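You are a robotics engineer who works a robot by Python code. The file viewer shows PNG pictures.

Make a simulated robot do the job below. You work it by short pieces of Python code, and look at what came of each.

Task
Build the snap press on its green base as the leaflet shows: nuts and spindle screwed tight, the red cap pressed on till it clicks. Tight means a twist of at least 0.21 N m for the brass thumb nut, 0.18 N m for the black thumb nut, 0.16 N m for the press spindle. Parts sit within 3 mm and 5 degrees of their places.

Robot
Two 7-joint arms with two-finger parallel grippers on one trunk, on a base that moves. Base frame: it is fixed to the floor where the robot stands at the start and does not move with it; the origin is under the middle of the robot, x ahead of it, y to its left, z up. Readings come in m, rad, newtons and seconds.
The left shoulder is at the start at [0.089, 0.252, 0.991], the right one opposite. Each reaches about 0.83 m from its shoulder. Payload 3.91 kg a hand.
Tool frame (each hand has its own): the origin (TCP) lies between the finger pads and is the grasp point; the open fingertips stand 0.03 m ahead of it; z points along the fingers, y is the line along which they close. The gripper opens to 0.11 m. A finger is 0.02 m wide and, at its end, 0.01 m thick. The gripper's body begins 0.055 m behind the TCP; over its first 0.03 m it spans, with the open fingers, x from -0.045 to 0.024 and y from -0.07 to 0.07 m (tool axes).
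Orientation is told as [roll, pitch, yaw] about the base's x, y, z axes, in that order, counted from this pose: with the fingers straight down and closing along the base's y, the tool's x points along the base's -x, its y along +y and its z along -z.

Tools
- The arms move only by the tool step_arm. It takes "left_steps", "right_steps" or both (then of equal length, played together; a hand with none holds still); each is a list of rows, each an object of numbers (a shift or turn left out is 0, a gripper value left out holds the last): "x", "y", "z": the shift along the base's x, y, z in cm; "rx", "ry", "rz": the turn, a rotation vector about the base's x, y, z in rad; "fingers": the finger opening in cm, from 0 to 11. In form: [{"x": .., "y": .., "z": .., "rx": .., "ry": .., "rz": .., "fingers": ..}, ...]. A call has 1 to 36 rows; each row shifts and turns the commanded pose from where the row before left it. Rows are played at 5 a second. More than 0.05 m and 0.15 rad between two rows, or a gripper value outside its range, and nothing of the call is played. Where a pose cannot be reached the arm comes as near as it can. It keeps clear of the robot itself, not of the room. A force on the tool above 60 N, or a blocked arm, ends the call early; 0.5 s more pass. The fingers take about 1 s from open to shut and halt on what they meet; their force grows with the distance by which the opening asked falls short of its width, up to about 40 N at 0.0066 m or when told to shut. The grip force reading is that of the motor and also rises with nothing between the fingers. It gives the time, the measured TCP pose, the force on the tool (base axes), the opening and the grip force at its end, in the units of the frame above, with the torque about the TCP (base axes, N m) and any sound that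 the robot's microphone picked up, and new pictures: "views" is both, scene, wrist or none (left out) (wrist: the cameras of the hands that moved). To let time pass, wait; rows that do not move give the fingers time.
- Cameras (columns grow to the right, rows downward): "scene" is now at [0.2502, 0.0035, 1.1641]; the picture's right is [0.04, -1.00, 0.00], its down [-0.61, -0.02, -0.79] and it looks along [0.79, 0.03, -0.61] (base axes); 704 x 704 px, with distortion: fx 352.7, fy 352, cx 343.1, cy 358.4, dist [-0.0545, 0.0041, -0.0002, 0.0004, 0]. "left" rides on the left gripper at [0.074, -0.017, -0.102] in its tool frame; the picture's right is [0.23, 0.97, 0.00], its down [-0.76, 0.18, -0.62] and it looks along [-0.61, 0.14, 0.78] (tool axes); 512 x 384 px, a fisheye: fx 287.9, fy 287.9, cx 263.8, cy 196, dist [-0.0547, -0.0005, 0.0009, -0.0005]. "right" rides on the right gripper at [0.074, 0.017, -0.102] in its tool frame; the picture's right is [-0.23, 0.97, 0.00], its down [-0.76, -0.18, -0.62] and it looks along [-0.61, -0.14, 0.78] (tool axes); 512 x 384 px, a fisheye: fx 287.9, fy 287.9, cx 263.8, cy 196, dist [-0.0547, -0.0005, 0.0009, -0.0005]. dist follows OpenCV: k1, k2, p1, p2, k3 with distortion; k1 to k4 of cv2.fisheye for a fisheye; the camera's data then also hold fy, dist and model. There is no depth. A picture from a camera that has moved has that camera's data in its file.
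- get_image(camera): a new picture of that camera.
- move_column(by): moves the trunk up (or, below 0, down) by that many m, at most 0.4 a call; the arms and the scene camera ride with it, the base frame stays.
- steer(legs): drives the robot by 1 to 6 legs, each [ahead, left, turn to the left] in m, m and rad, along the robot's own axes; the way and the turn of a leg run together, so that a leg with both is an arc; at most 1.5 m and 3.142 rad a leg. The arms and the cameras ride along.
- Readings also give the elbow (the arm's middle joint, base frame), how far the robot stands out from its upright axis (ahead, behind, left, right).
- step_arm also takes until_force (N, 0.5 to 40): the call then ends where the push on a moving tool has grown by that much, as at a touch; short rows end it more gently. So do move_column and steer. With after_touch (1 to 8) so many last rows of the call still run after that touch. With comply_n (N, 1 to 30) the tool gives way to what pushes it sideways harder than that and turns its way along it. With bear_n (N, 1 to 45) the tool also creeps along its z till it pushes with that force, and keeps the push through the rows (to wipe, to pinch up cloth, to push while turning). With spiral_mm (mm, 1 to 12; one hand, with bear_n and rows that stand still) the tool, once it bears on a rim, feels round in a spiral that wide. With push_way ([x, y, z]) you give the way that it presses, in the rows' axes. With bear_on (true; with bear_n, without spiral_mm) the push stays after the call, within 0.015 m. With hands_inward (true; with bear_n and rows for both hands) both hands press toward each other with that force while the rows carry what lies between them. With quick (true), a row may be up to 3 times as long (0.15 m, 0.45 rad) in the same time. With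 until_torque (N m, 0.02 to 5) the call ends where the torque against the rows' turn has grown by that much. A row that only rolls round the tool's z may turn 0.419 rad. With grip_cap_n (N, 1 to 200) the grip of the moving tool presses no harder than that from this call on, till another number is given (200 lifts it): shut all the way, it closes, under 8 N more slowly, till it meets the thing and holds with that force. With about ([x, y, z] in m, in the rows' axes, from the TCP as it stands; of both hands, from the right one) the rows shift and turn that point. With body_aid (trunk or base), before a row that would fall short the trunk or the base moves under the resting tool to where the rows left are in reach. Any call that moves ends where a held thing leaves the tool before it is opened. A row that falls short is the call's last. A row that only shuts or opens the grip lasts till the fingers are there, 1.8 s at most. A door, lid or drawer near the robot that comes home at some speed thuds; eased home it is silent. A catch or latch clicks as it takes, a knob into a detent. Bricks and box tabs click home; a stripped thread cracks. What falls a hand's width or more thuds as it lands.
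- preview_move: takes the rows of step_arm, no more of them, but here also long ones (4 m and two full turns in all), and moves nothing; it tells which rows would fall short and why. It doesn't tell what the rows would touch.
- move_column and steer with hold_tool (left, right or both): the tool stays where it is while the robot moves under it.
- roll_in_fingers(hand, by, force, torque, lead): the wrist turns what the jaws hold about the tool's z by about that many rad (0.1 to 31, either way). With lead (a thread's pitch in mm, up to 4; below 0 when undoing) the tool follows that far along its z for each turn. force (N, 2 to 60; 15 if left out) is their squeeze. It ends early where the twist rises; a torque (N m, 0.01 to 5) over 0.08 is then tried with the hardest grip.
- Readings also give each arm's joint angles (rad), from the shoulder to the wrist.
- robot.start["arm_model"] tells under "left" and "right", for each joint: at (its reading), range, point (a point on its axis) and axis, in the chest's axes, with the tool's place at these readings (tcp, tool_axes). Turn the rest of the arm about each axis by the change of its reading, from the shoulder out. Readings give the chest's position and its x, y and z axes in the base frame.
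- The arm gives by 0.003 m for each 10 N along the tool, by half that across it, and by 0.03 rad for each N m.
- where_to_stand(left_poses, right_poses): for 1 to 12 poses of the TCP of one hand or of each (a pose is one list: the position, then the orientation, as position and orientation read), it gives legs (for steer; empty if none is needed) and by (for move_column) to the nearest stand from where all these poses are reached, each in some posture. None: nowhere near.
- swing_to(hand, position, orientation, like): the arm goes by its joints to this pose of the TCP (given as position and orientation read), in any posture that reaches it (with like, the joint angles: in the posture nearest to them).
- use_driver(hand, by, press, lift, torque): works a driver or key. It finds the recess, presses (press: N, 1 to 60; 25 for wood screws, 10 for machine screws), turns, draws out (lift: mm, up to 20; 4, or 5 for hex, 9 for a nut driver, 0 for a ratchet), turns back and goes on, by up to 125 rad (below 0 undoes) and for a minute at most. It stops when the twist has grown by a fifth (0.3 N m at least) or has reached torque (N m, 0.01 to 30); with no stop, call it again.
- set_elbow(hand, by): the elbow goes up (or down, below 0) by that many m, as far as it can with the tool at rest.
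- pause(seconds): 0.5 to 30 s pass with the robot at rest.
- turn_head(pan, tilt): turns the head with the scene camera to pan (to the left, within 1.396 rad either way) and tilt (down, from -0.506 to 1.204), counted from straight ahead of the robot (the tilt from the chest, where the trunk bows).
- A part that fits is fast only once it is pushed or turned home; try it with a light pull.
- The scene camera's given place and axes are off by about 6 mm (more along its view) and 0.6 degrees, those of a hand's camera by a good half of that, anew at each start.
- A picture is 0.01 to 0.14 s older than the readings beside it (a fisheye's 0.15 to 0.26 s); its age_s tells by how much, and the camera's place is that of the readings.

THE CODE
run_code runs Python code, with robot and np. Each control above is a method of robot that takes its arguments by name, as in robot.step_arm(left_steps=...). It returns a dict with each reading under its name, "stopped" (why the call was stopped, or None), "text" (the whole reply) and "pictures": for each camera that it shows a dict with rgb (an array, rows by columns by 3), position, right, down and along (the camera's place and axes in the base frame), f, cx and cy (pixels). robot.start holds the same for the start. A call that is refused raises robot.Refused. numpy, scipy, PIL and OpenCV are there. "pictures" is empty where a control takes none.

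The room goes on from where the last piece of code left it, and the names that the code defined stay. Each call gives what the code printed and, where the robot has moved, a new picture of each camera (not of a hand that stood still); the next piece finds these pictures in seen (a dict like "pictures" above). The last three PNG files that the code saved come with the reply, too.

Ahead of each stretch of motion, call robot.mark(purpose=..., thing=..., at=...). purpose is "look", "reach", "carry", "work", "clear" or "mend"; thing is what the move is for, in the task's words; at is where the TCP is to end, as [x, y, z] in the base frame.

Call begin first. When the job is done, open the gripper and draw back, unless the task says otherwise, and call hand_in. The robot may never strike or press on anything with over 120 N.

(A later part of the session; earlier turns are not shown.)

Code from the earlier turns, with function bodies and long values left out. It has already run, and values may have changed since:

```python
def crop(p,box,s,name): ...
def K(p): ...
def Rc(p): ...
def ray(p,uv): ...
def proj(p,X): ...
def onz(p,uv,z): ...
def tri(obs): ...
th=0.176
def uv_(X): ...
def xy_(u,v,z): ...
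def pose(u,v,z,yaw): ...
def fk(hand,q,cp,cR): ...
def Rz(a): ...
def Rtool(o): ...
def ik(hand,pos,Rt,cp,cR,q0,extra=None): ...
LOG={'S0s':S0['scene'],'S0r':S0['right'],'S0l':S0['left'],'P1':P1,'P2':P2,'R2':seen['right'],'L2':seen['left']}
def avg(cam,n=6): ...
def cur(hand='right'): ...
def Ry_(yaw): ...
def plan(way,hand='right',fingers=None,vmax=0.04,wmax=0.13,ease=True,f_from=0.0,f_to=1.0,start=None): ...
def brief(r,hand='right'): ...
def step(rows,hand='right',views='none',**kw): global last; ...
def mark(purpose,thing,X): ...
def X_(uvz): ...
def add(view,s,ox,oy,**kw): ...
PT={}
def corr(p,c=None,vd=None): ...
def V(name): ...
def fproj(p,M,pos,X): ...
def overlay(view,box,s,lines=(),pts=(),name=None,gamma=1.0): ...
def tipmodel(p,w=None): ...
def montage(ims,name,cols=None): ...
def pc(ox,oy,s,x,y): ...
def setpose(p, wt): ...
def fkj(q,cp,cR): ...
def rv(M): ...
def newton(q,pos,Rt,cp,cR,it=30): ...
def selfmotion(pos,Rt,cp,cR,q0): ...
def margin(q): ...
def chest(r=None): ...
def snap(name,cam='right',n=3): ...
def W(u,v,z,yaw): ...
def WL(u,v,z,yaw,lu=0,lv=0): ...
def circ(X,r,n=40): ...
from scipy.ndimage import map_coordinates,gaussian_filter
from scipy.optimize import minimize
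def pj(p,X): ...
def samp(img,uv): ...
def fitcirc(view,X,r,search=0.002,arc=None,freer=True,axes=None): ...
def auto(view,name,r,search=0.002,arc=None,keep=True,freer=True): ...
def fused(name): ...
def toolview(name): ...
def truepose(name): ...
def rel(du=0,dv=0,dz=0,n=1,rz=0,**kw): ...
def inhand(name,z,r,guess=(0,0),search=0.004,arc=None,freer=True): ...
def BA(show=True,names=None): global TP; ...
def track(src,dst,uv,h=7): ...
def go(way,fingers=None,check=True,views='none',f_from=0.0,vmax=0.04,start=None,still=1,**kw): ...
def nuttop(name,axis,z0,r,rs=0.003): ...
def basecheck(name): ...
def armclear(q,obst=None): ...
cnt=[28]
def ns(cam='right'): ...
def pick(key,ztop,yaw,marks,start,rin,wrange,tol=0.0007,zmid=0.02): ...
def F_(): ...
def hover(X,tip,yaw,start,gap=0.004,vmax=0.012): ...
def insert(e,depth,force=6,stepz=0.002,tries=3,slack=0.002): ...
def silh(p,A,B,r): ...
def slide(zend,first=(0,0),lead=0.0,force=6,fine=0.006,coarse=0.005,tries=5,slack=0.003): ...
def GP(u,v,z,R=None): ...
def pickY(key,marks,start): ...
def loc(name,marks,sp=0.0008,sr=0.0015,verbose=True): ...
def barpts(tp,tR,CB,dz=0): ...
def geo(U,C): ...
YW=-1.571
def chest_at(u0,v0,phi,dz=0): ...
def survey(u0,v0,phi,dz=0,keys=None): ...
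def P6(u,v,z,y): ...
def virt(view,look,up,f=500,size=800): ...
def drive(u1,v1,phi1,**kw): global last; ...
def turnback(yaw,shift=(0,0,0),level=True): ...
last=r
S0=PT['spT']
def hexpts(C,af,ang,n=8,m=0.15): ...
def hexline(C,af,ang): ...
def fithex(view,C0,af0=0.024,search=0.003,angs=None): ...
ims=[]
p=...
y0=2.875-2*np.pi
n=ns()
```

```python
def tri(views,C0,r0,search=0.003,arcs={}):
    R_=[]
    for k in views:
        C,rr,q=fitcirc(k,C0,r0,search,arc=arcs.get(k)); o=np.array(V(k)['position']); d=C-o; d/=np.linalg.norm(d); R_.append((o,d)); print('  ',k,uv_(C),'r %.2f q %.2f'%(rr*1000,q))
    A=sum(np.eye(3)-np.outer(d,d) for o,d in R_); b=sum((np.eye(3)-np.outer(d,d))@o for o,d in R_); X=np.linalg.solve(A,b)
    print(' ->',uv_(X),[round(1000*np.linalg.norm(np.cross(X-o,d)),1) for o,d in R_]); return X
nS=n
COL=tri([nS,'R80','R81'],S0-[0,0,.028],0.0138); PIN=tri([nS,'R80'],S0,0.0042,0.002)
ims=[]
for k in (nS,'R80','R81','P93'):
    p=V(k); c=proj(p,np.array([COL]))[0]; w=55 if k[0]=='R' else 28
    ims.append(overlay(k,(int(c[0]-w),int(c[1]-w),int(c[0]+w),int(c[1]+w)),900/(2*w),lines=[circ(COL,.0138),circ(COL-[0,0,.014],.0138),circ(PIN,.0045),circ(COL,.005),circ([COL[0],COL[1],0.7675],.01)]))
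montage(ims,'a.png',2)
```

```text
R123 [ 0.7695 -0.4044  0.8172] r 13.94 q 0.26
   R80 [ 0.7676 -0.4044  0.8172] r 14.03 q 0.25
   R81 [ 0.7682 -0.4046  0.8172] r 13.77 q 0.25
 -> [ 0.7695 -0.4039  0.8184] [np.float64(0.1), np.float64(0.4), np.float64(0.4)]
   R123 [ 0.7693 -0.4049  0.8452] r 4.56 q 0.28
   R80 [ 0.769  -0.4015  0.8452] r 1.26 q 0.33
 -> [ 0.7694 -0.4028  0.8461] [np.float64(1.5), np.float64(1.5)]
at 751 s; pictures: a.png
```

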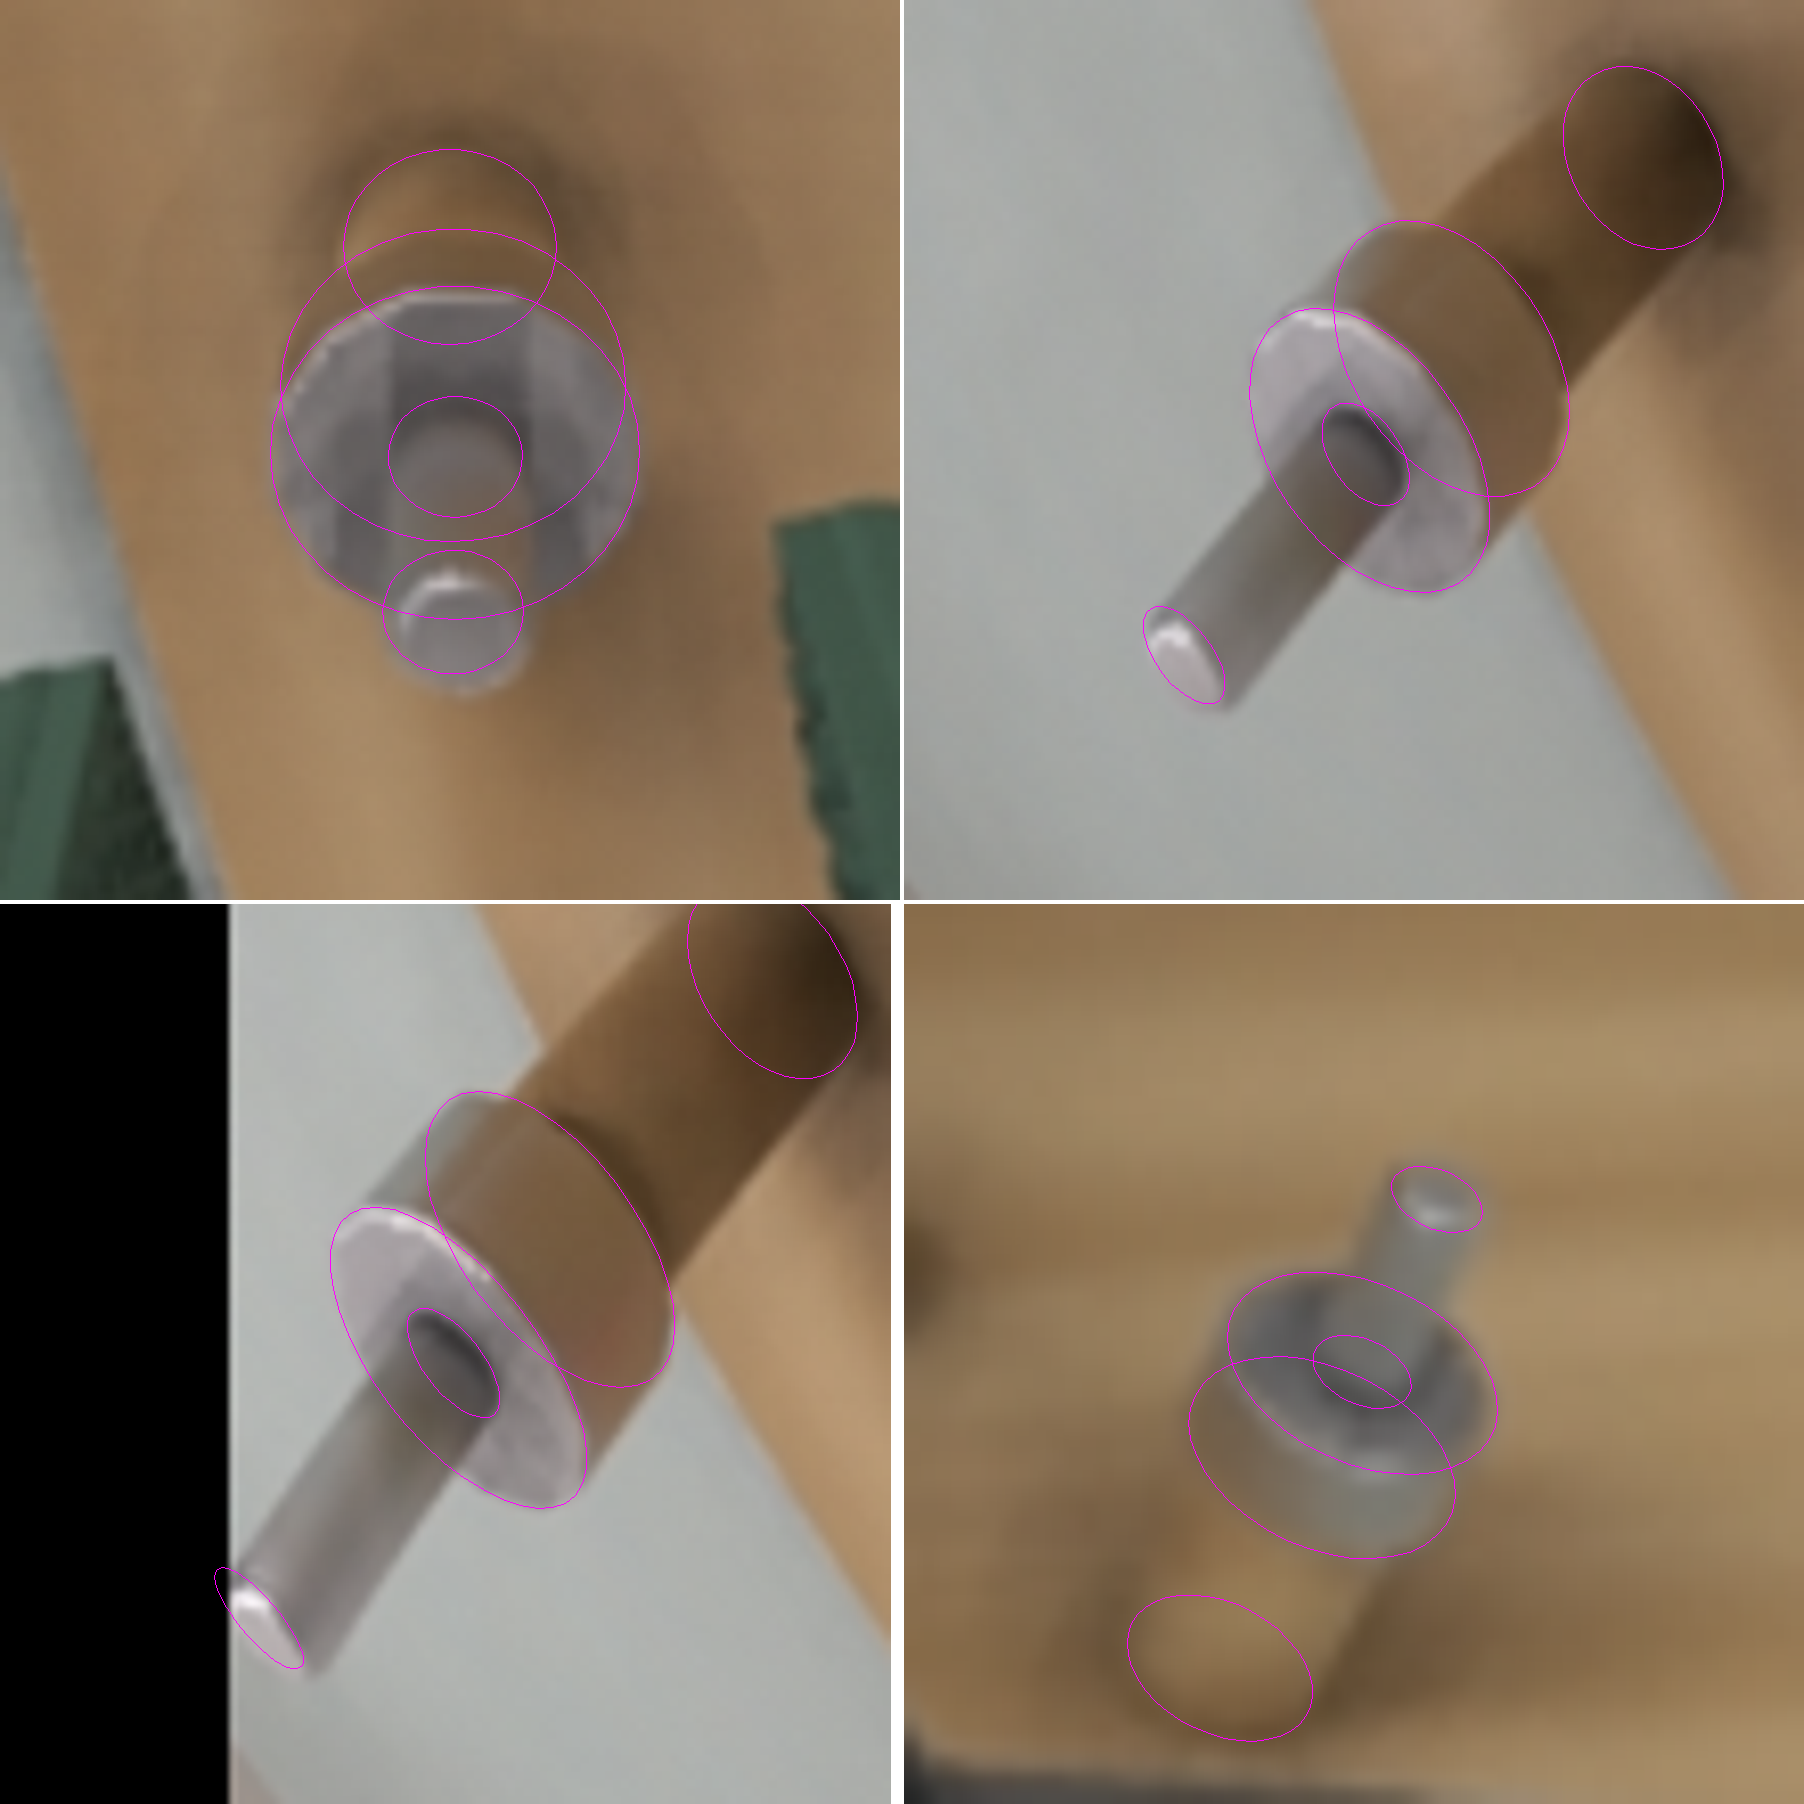

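```python
PT['col']=COL; tp,tR=truepose(nS)
HC=pick('col',0.0195,YW,{'col':0.0139},(tp,tR),0.0139,(0.024,0.030),tol=0.0009)
n='R%d'%cnt[0]; tp,tR=truepose(n)
HP=inhand(n,HC[2]-0.0281,0.0043,guess=HC[:2],search=0.002)
overlay(toolview(n),(190,90,350,240),9,lines=[circ(HC,.0139),circ(HC+[0,0,.014],.0139),circ(HP,.0043)],name='a.png');
```

```text
t 752.9 uvz [ 0.7674 -0.4018  0.8384] ori [ 0.002 -0.002 -1.567] F(uvz) [-0.1  0.4 -0.1] T [-0.01  0.01 -0.02] w 0.0385 gf 0.1
   q [1.548, 1.995, -1.524, 1.773, -1.436, 1.096, -1.23] elbow [ 0.495 -0.464  1.164] chest z 1.1171 stopped: None
   >> right joints allow a turn about the tool's z of: [4.189, -1.745]
   col r 13.74 q 0.26 [0.7 1. ] 
loc R124 [ 0.7672 -0.4024  0.8384] [ 0.0024 -0.0019 -1.5664] res [-0.1  0.1]
trim [ 2.3 -1.5 -0.5]
t 753.9 uvz [ 0.769  -0.4034  0.8365] ori [ 0.001  0.    -1.576] F(uvz) [-0.1  0.9  0.5] T [ 0.    0.02 -0.01] w 0.0267 gf 39.9
   q [1.546, 1.988, -1.52, 1.759, -1.433, 1.1, -1.232] elbow [ 0.498 -0.465  1.164] chest z 1.1171 stopped: None
   >> right joints allow a turn about the tool's z of: [4.189, -1.745]
in hand [-0.09 -0.06 18.42] r 13.83 q 0.28
in hand [ 0.14 -0.45 -9.68] r 4.27 q 0.31
at 754 s; pictures: scene, right, a.png
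```

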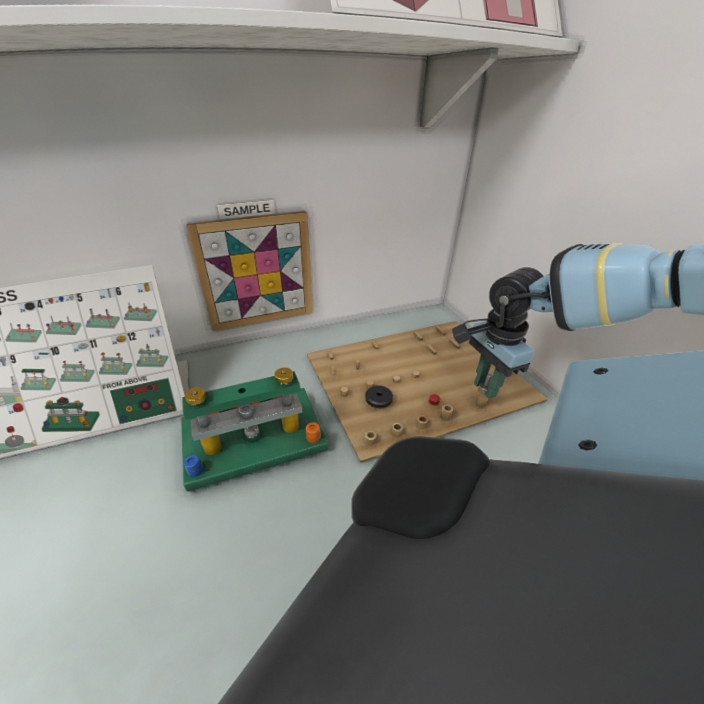

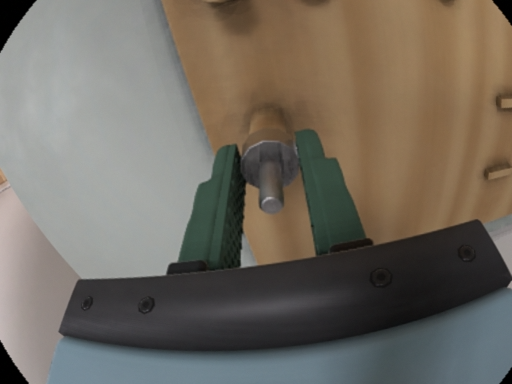

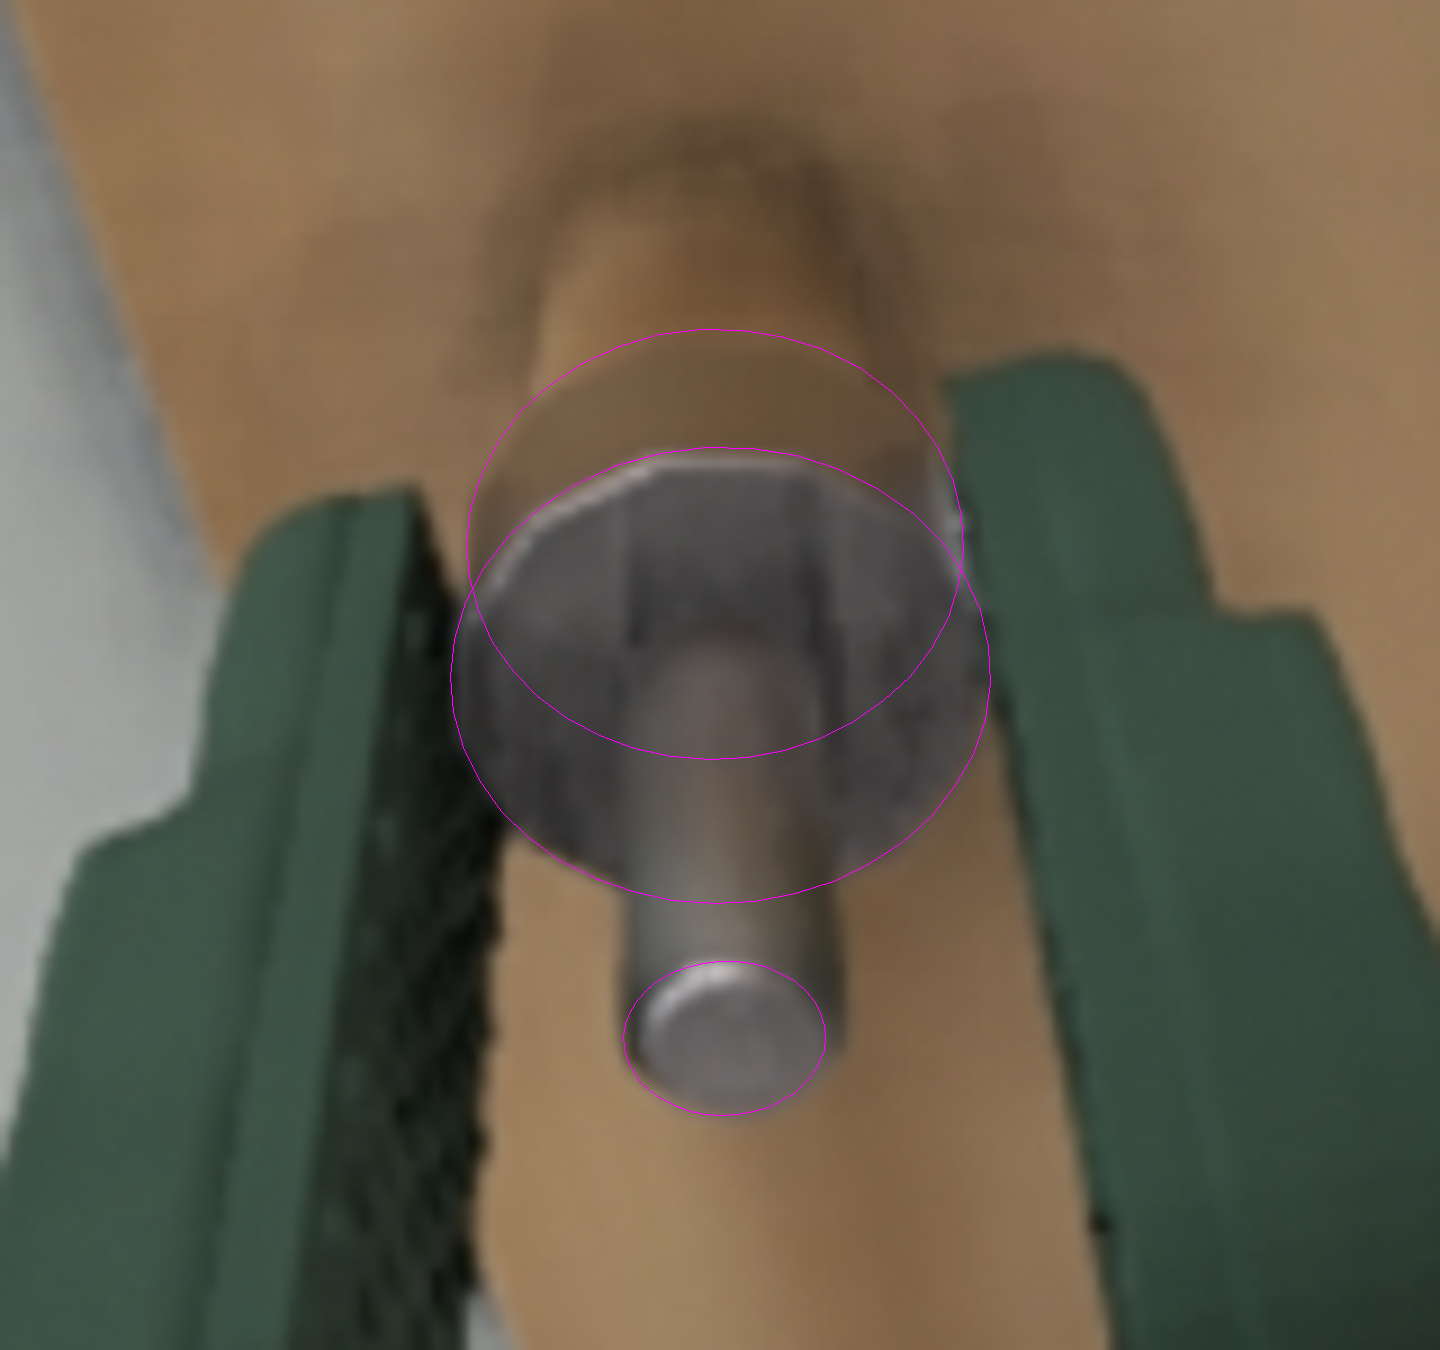

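```python
G0=xy_(0.8333,0.0549,0.9015)
GH=tri(['R104','R106','R109','R115','R117','R110'],G0,0.0062,0.002)
Rt=Ry_(YW); tipS=np.array([0,-0.0001,0.0695]); end=np.array([G0[0],G0[1],0.9015+0.006])-Rt@tipS
mark('carry','press spindle',[end[0],end[1],0.942])
go([(tp+[0,0,0.047],tR)],start=(tp,tR),vmax=0.008,until_force=8,still=0)
assert not last['stopped']
go([W(0.775,-0.36,0.925,YW),W(0.795,-0.16,0.985,YW),W(0.803,-0.01,0.996,YW),(end+xy_(-0.004,-0.004,0.008),Rt),(end,Rt)],vmax=0.035,still=2)
n=ns(); tp,tR=loc(n,{'studL':0.002,'studR':0.002}); ps=ns('scene')
HC2=inhand(n,HC[2],0.0139,guess=HC[:2],search=0.002)
A=tp+tR@[0,0,0.0324]; B=tp+tR@tipS
montage([overlay(n,(210,70,330,200),7,lines=[circ(G0,.0062),circ(B,.006)]+silh(V(n),A,B,0.006)),overlay(ps,(205,330,280,410),11,lines=[circ(G0,.0062),circ(B,.006)]+silh(V(ps),A,B,0.006))],'a.png')
```

```text
R104 [0.8337 0.0554 0.9015] r 6.02 q 0.48
   R106 [0.8337 0.0555 0.9015] r 5.96 q 0.46
   R109 [0.8342 0.0545 0.9015] r 6.05 q 0.49
   R115 [0.8333 0.0553 0.9015] r 6.31 q 0.44
   R117 [0.8346 0.0551 0.9015] r 5.61 q 0.43
   R110 [0.8337 0.055  0.9015] r 6.12 q 0.48
 -> [0.8339 0.0552 0.9016] [np.float64(0.3), np.float64(0.4), np.float64(0.5), np.float64(0.6), np.float64(0.7), np.float64(0.1)]
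t 756.4 uvz [ 0.7702 -0.4036  0.8829] ori [ 0.001  0.    -1.576] F(uvz) [-0.2  0.8 -0.3] T [ 0.   -0.04 -0.03] w 0.0267 gf 39.9
   q [1.56, 2.042, -1.401, 1.785, -1.401, 1.227, -1.243] elbow [ 0.486 -0.468  1.172] chest z 1.1145 stopped: None
   >> right joints allow a turn about the tool's z of: [4.189, -1.745]
t 760.3 uvz [0.8347 0.0538 0.9789] ori [ 0.006 -0.001 -1.565] F(uvz) [-0.8 -0.4 -1.1] T [0.   0.01 0.03] w 0.0267 gf 40.0
   q [1.981, 0.894, -1.232, 1.618, -1.63, 1.833, -0.279] elbow [ 0.727 -0.227  1.089] chest z 1.1148 stopped: None
   >> right joints allow a turn about the tool's z of: [3.316, -2.618]
   studL r 1.91 q 0.55 [0.4 1.1] 
   studR r 1.94 q 0.51 [0.2 0.7] 
loc R126 [0.8351 0.0532 0.9784] [ 0.0053 -0.0025 -1.5646] res [-0.1  0.3  0.  -0.1]
in hand [-0.12 -0.04 18.42] r 14.02 q 0.31
at 760 s; pictures: scene, right, a.png
```

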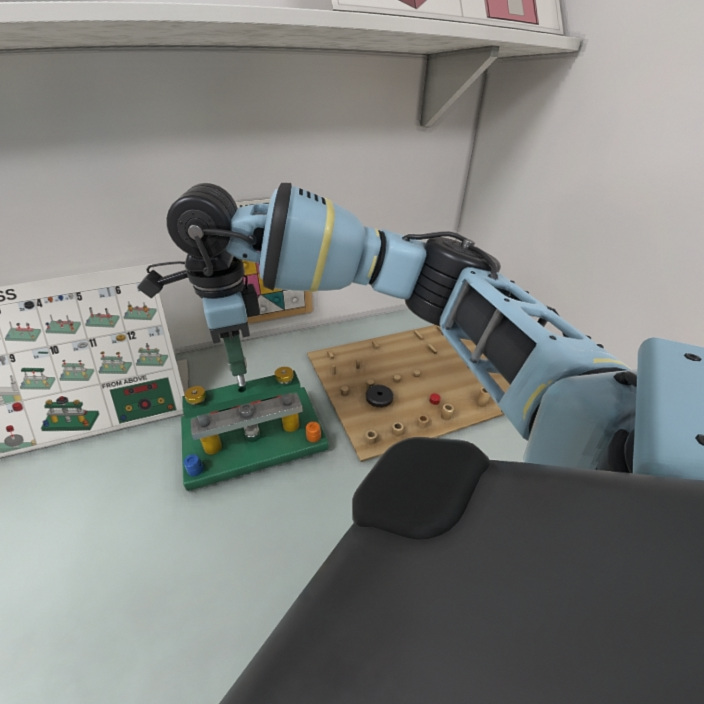

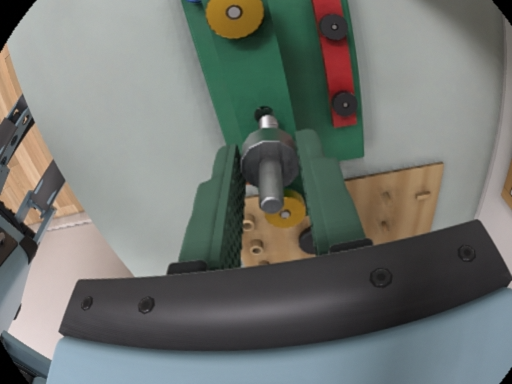

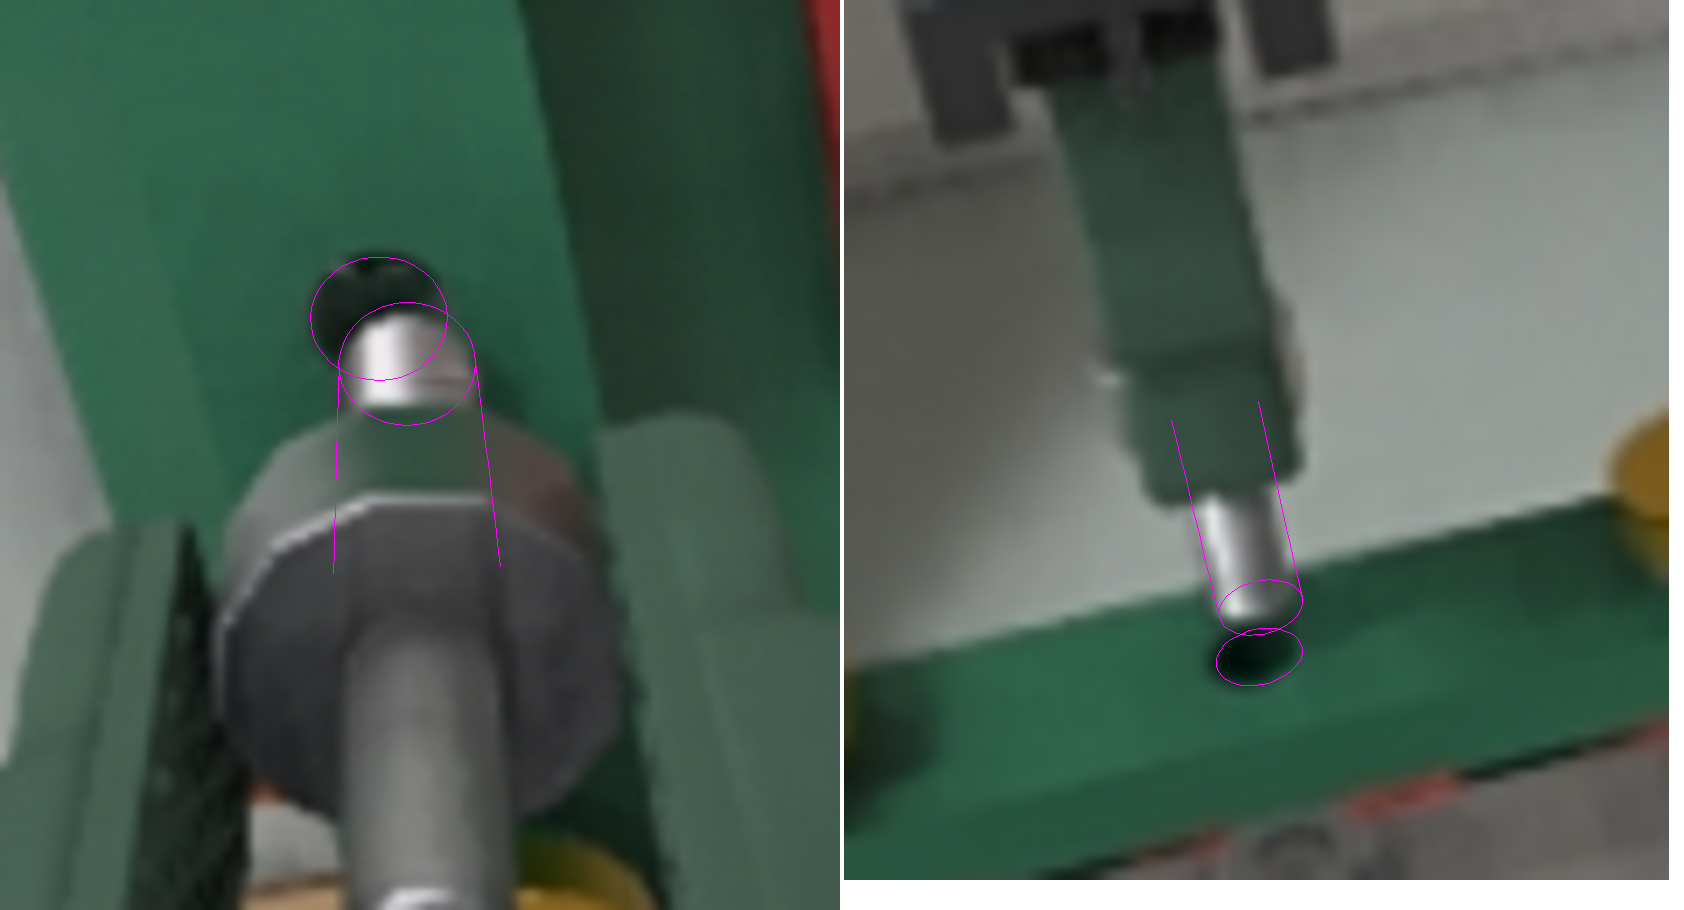

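```python
tipS=np.array([-0.0001,-0.0001,0.068]); G1=xy_(0.8335,0.0551,0.9015)
e=uv_(G1-(tp+tR@tipS)); print('err',(e*1000).round(1))
rows=rel(e[0]*0.8,e[1]*0.8,-0.005,n=2)+[dict(),dict()]
r=step(rows,until_force=4)
n=ns(); tp,tR=loc(n,{'studL':0.002,'studR':0.002}); e=uv_(G1-(tp+tR@tipS)); print('err',(e*1000).round(1))
A=tp+tR@[0,0,0.0324]; B=tp+tR@tipS
overlay(n,(220,80,320,180),12,lines=[circ(G1,.0062)]+silh(V(n),A,B,0.0058),name='a.png');
```

```text
err [-1.9  2.1 -8.9]
t 761.3 uvz [0.8324 0.0555 0.9721] ori [ 0.004 -0.001 -1.565] F(uvz) [-0.  -0.2 -1.3] T [ 0.01 -0.02  0.01] w 0.0267 gf 39.8
   q [1.969, 0.892, -1.234, 1.628, -1.635, 1.822, -0.269] elbow [ 0.728 -0.222  1.087] chest z 1.1148 stopped: None
   >> right joints allow a turn about the tool's z of: [3.316, -2.618]
   studL r 1.95 q 0.53 [0.1 0.5] 
   studR r 1.88 q 0.50 [0.2 0.2] 
loc R128 [0.8327 0.0554 0.9718] [ 0.0039 -0.0022 -1.565 ] res [ 0.   0.2 -0.  -0.1]
err [ 0.7 -0.1 -2.3]
at 761 s; pictures: scene, right, a.png
```

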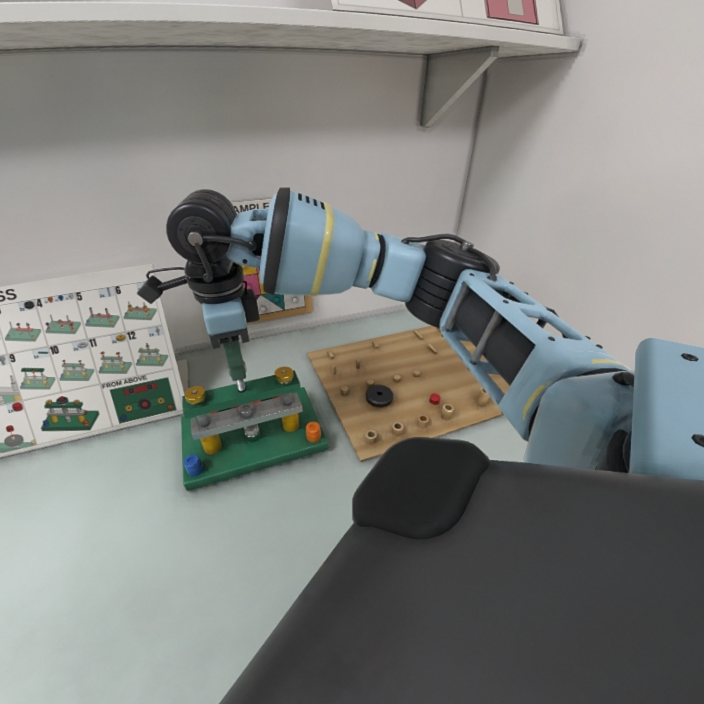

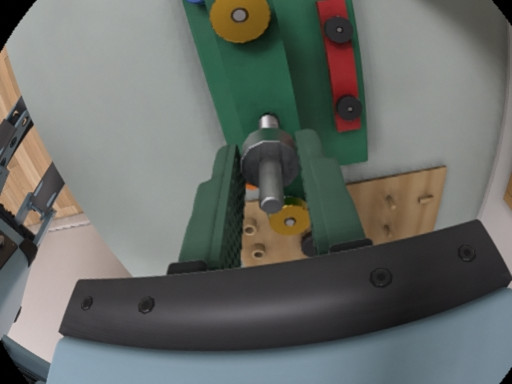

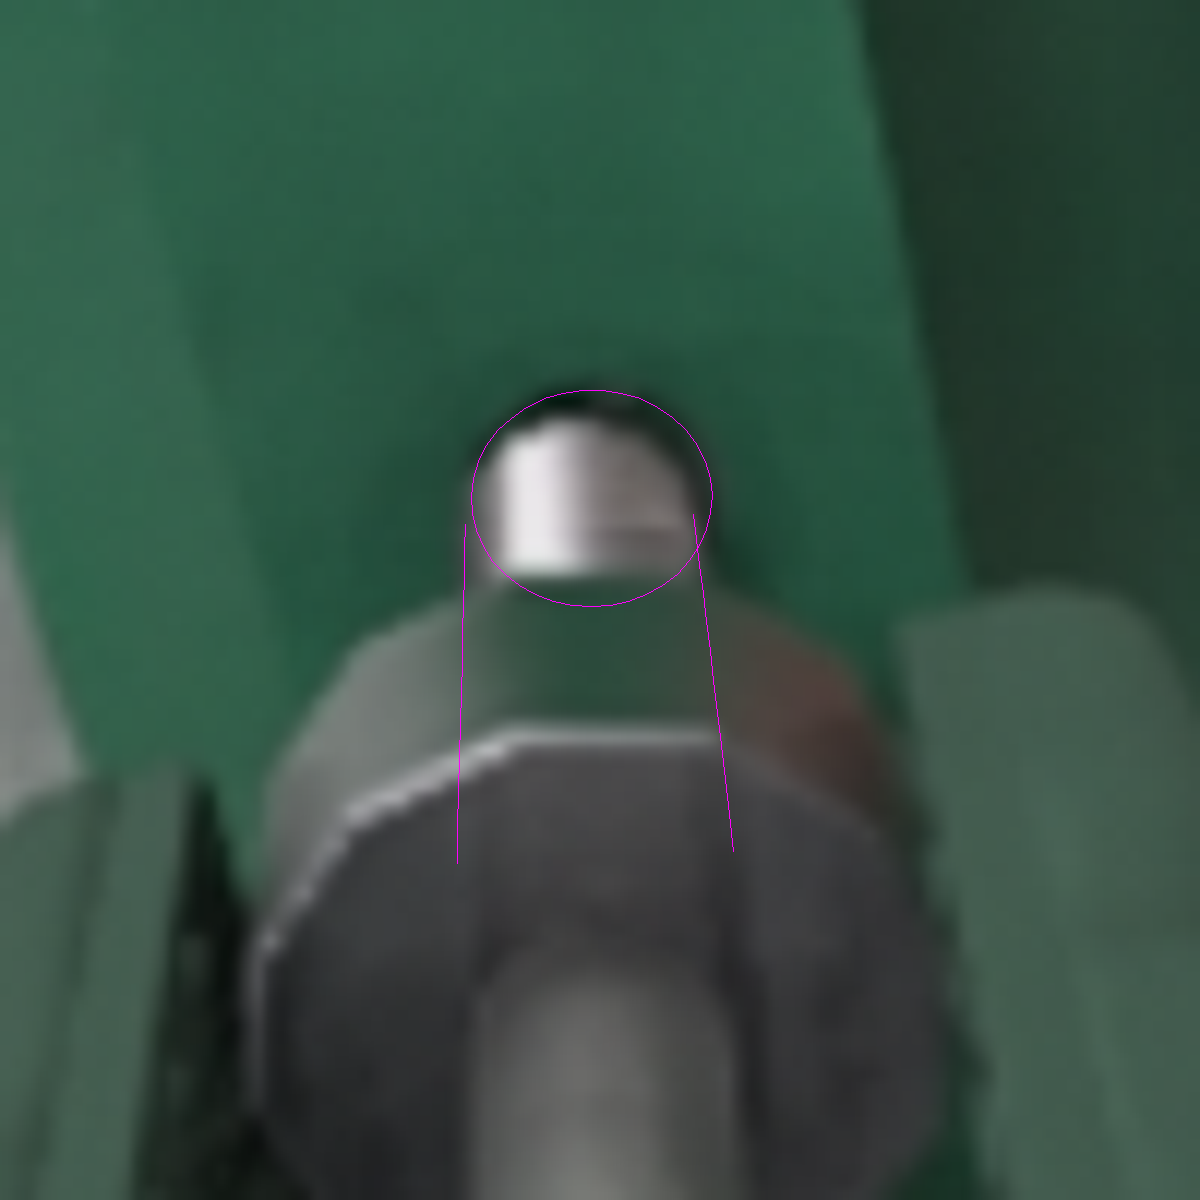

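```python
r=step(rel(0.0005,-0.0001,-0.0005)+rel(dz=-0.009,n=5)+rel(dz=-0.027,n=11),until_force=6)
n=ns(); tp,tR=loc(n,{'studL':0.002,'studR':0.002}); print('tip',uv_(tp+tR@tipS),'collar bottom',uv_(tp+tR@[0,0,0.0324]))
```

```text
t 765.1 uvz [0.8324 0.0561 0.9421] ori [ 0.006 -0.001 -1.567] F(uvz) [ 3.3  0.3 -2. ] T [ 0.01 -0.02  0.  ] w 0.0267 gf 40.0
   q [1.923, 0.904, -1.274, 1.639, -1.663, 1.749, -0.271] elbow [ 0.724 -0.23   1.08 ] chest z 1.1161 stopped: stopped in row 17 (right hand): the force on the tool changed by as much as was asked; the commanded pose now lies on the row's line, as far along as the tool got
   >> right joints allow a turn about the tool's z of: [3.316, -2.618]
   >> stopped in row 17 (right hand): the force on the tool changed by as much as was asked; the commanded pose now lies on the row's line, as far along as the tool got
   studL r 1.97 q 0.55 [0.2 0.4] 
   studR r 1.91 q 0.51 [-0.  -0.2] 
loc R129 [0.8333 0.0554 0.9412] [ 0.0061 -0.0022 -1.5674] res [-0.1  0.3  0.1 -0.3]
tip [0.8336 0.0551 0.8732] collar bottom [0.8335 0.0553 0.9088]
at 765 s; pictures: scene, right
```

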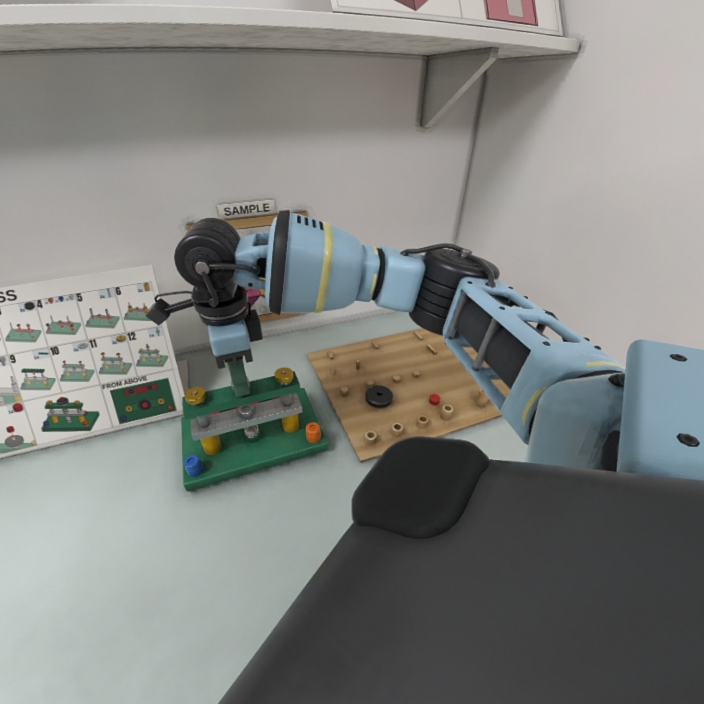

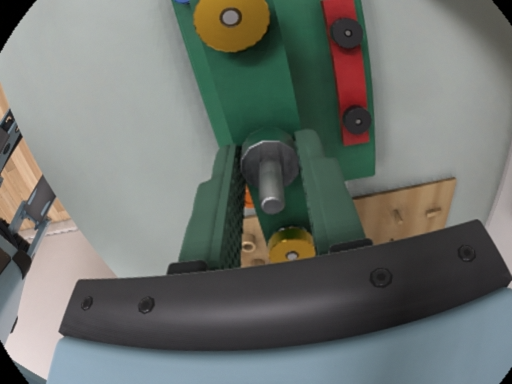

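```python
mark('work','press spindle',[G1[0],G1[1],0.936])
step([dict(fingers=3.4)]+rel(0.0006,-0.0001,0.0015)+[dict()])
n=ns(); tp,tR=loc(n,{'studL':0.002,'studR':0.002}); zt=nuttop(n,G1,0.923,0.0139); H=inhand(n,tp[2]-0.9228,0.0139,search=0.003)
assert np.abs(H[:2]).max()<0.0022
r=robot.roll_in_fingers(hand='right',by=31,force=15,torque=0.25,lead=1.75); last=r; brief(r)
print(armclear(last['right_joint angles']))
n=ns(); tp,tR=truepose(n); zt=nuttop(n,G1,0.918,0.0139); zp=nuttop(n,G1,zt+0.028,0.0043)
overlay(n,(190,90,350,240),9,lines=[circ([G1[0],G1[1],zt],.0139),circ([G1[0],G1[1],zp],.0043)],name='a.png');
```

```text
t 766.1 uvz [0.8319 0.0556 0.9431] ori [ 0.006 -0.001 -1.567] F(uvz) [-0.2 -0.5  1. ] T [-0.01 -0.01 -0.01] w 0.0341 gf 0.1
   q [1.925, 0.904, -1.272, 1.641, -1.662, 1.752, -0.269] elbow [ 0.724 -0.23   1.08 ] chest z 1.1162 stopped: None
   >> right joints allow a turn about the tool's z of: [3.316, -2.618]
   studL r 1.97 q 0.54 [0.3 0. ] 
   studR r 1.98 q 0.50 [ 0.1 -0.7] 
loc R130 [0.8322 0.0557 0.9426] [ 0.0054 -0.0013 -1.5668] res [-0.1  0.3  0.  -0.4]
top z 0.9234 side miss 0.1 mm r 13.91 q 0.32
in hand [-0.87  1.07 19.76] r 13.99 q 0.32
t 829.1 uvz [0.8338 0.0564 0.9371] ori [ 0.015 -0.005  1.743] F(uvz) [ 0.4 -0.4  0.4] T [-0.   -0.01  0.  ] w 0.0424 gf 0.1
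   q [1.6, 0.77, -0.78, 1.621, -1.906, 2.009, 2.63] elbow [ 0.72  -0.203  1.009] chest z 1.1156 stopped: None
   >> fingers rolled: 18.675
   >> strokes: 7
({'rodR': np.float64(0.105), 'rodL': np.float64(0.161), 'tube1': np.float64(0.215), 'yel1': np.float64(0.179), 'spT': np.float64(0.196)}, np.float64(0.318))
top z 0.9175 side miss 0.0 mm r 13.21 q 0.46
top z 0.9458 side miss 0.2 mm r 3.37 q 0.46
at 829 s; pictures: scene, right, a.png
```

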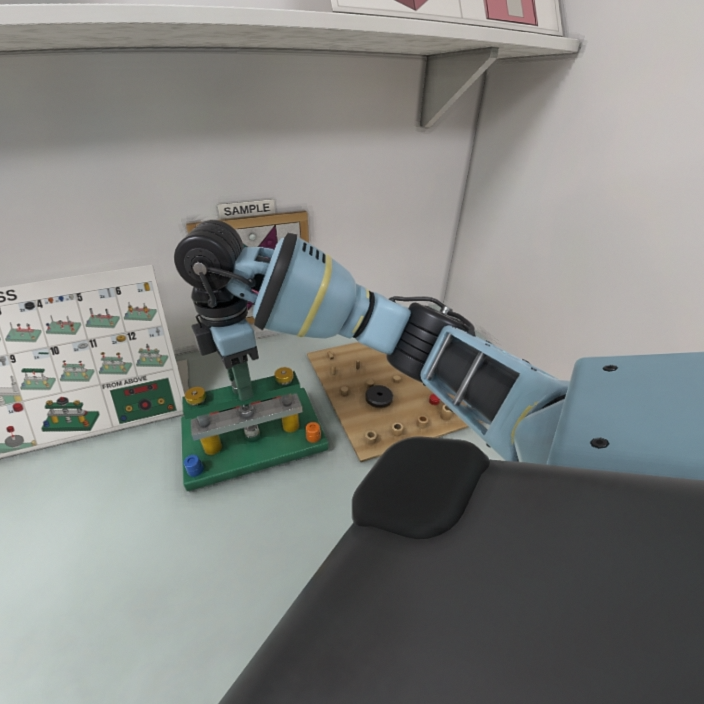

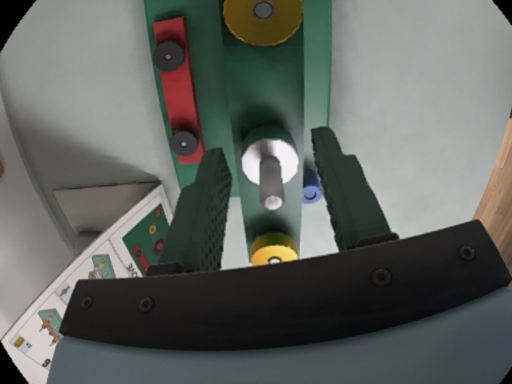

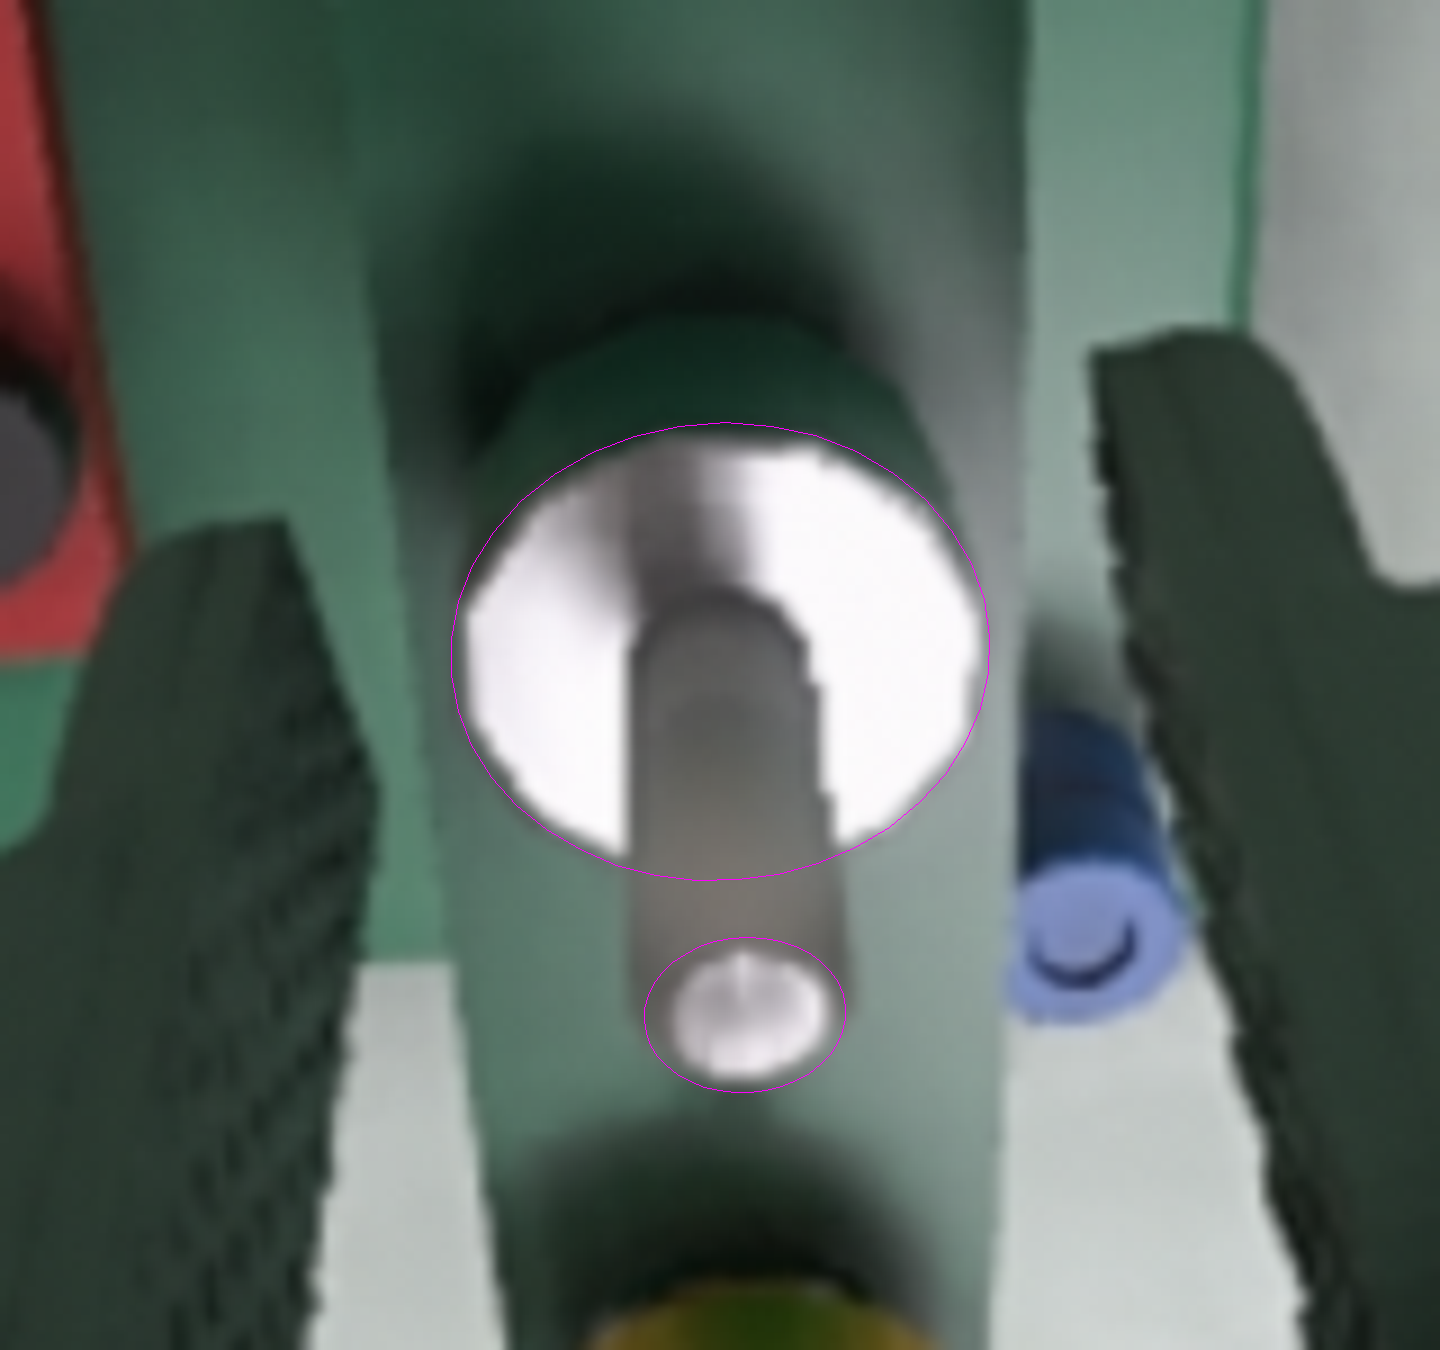

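```python
turnback(YW)
n=ns(); tp,tR=loc(n,{'studL':0.002,'studR':0.002}); zt=nuttop(n,G1,0.918,0.0139); H=inhand(n,tp[2]-0.918,0.0139,search=0.003)
assert np.abs(H[:2]).max()<0.0022
r=robot.roll_in_fingers(hand='right',by=20,force=15,torque=0.25,lead=1.75); last=r; brief(r)
print(armclear(last['right_joint angles']))
n=ns(); tp,tR=truepose(n); zt=nuttop(n,G1,0.916,0.0139); zp=nuttop(n,G1,zt+0.028,0.0038); ps=ns('scene')
montage([overlay(n,(200,100,340,230),7,lines=[circ([G1[0],G1[1],zt],.0139),circ([G1[0],G1[1],zp],.0043),circ(G1,.0139)]),overlay(ps,(195,335,295,430),9)],'a.png')
```

```text
t 831.2 uvz [0.8341 0.0567 0.9381] ori [ 0.016  0.001 -1.564] F(uvz) [ 0.4  0.5 -0.1] T [-0.01 -0.02  0.  ] w 0.0424 gf 0.1
   q [1.888, 0.901, -1.236, 1.642, -1.693, 1.756, -0.279] elbow [ 0.723 -0.229  1.073] chest z 1.1165 stopped: None
   >> right joints allow a turn about the tool's z of: [3.316, -2.618]
   studL r 2.00 q 0.53 [0.4 2. ] 
   studR r 1.93 q 0.51 [0.8 1.5] 
loc R132 [0.8342 0.0546 0.9377] [ 0.0153 -0.0007 -1.5636] res [ 0.2  0.5 -0.3 -0. ]
top z 0.9188 side miss 0.0 mm r 13.74 q 0.36
in hand [ 0.03 -1.1  19.74] r 13.87 q 0.36
t 866.6 uvz [0.8332 0.0556 0.9358] ori [ 0.008  0.006 -1.86 ] F(uvz) [ 0.2 -0.2  0.1] T [-0.   -0.01  0.  ] w 0.042 gf 0.0
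   q [1.772, 0.873, -1.072, 1.644, -1.763, 1.831, 0.005] elbow [ 0.72  -0.224  1.053] chest z 1.1165 stopped: the twist at the wrist rose to the torque asked for
   >> fingers rolled: 6.178
   >> strokes: 5
   >> stopped: the twist at the wrist rose to the torque asked for
({'rodR': np.float64(0.121), 'rodL': np.float64(0.164), 'tube1': np.float64(0.233), 'yel1': np.float64(0.203), 'spT': np.float64(0.207)}, np.float64(0.296))
top z 0.9150 side miss 0.4 mm r 13.92 q 0.40
top z 0.9439 side miss 0.1 mm r 3.82 q 0.36
at 867 s; pictures: scene, right, a.png
```

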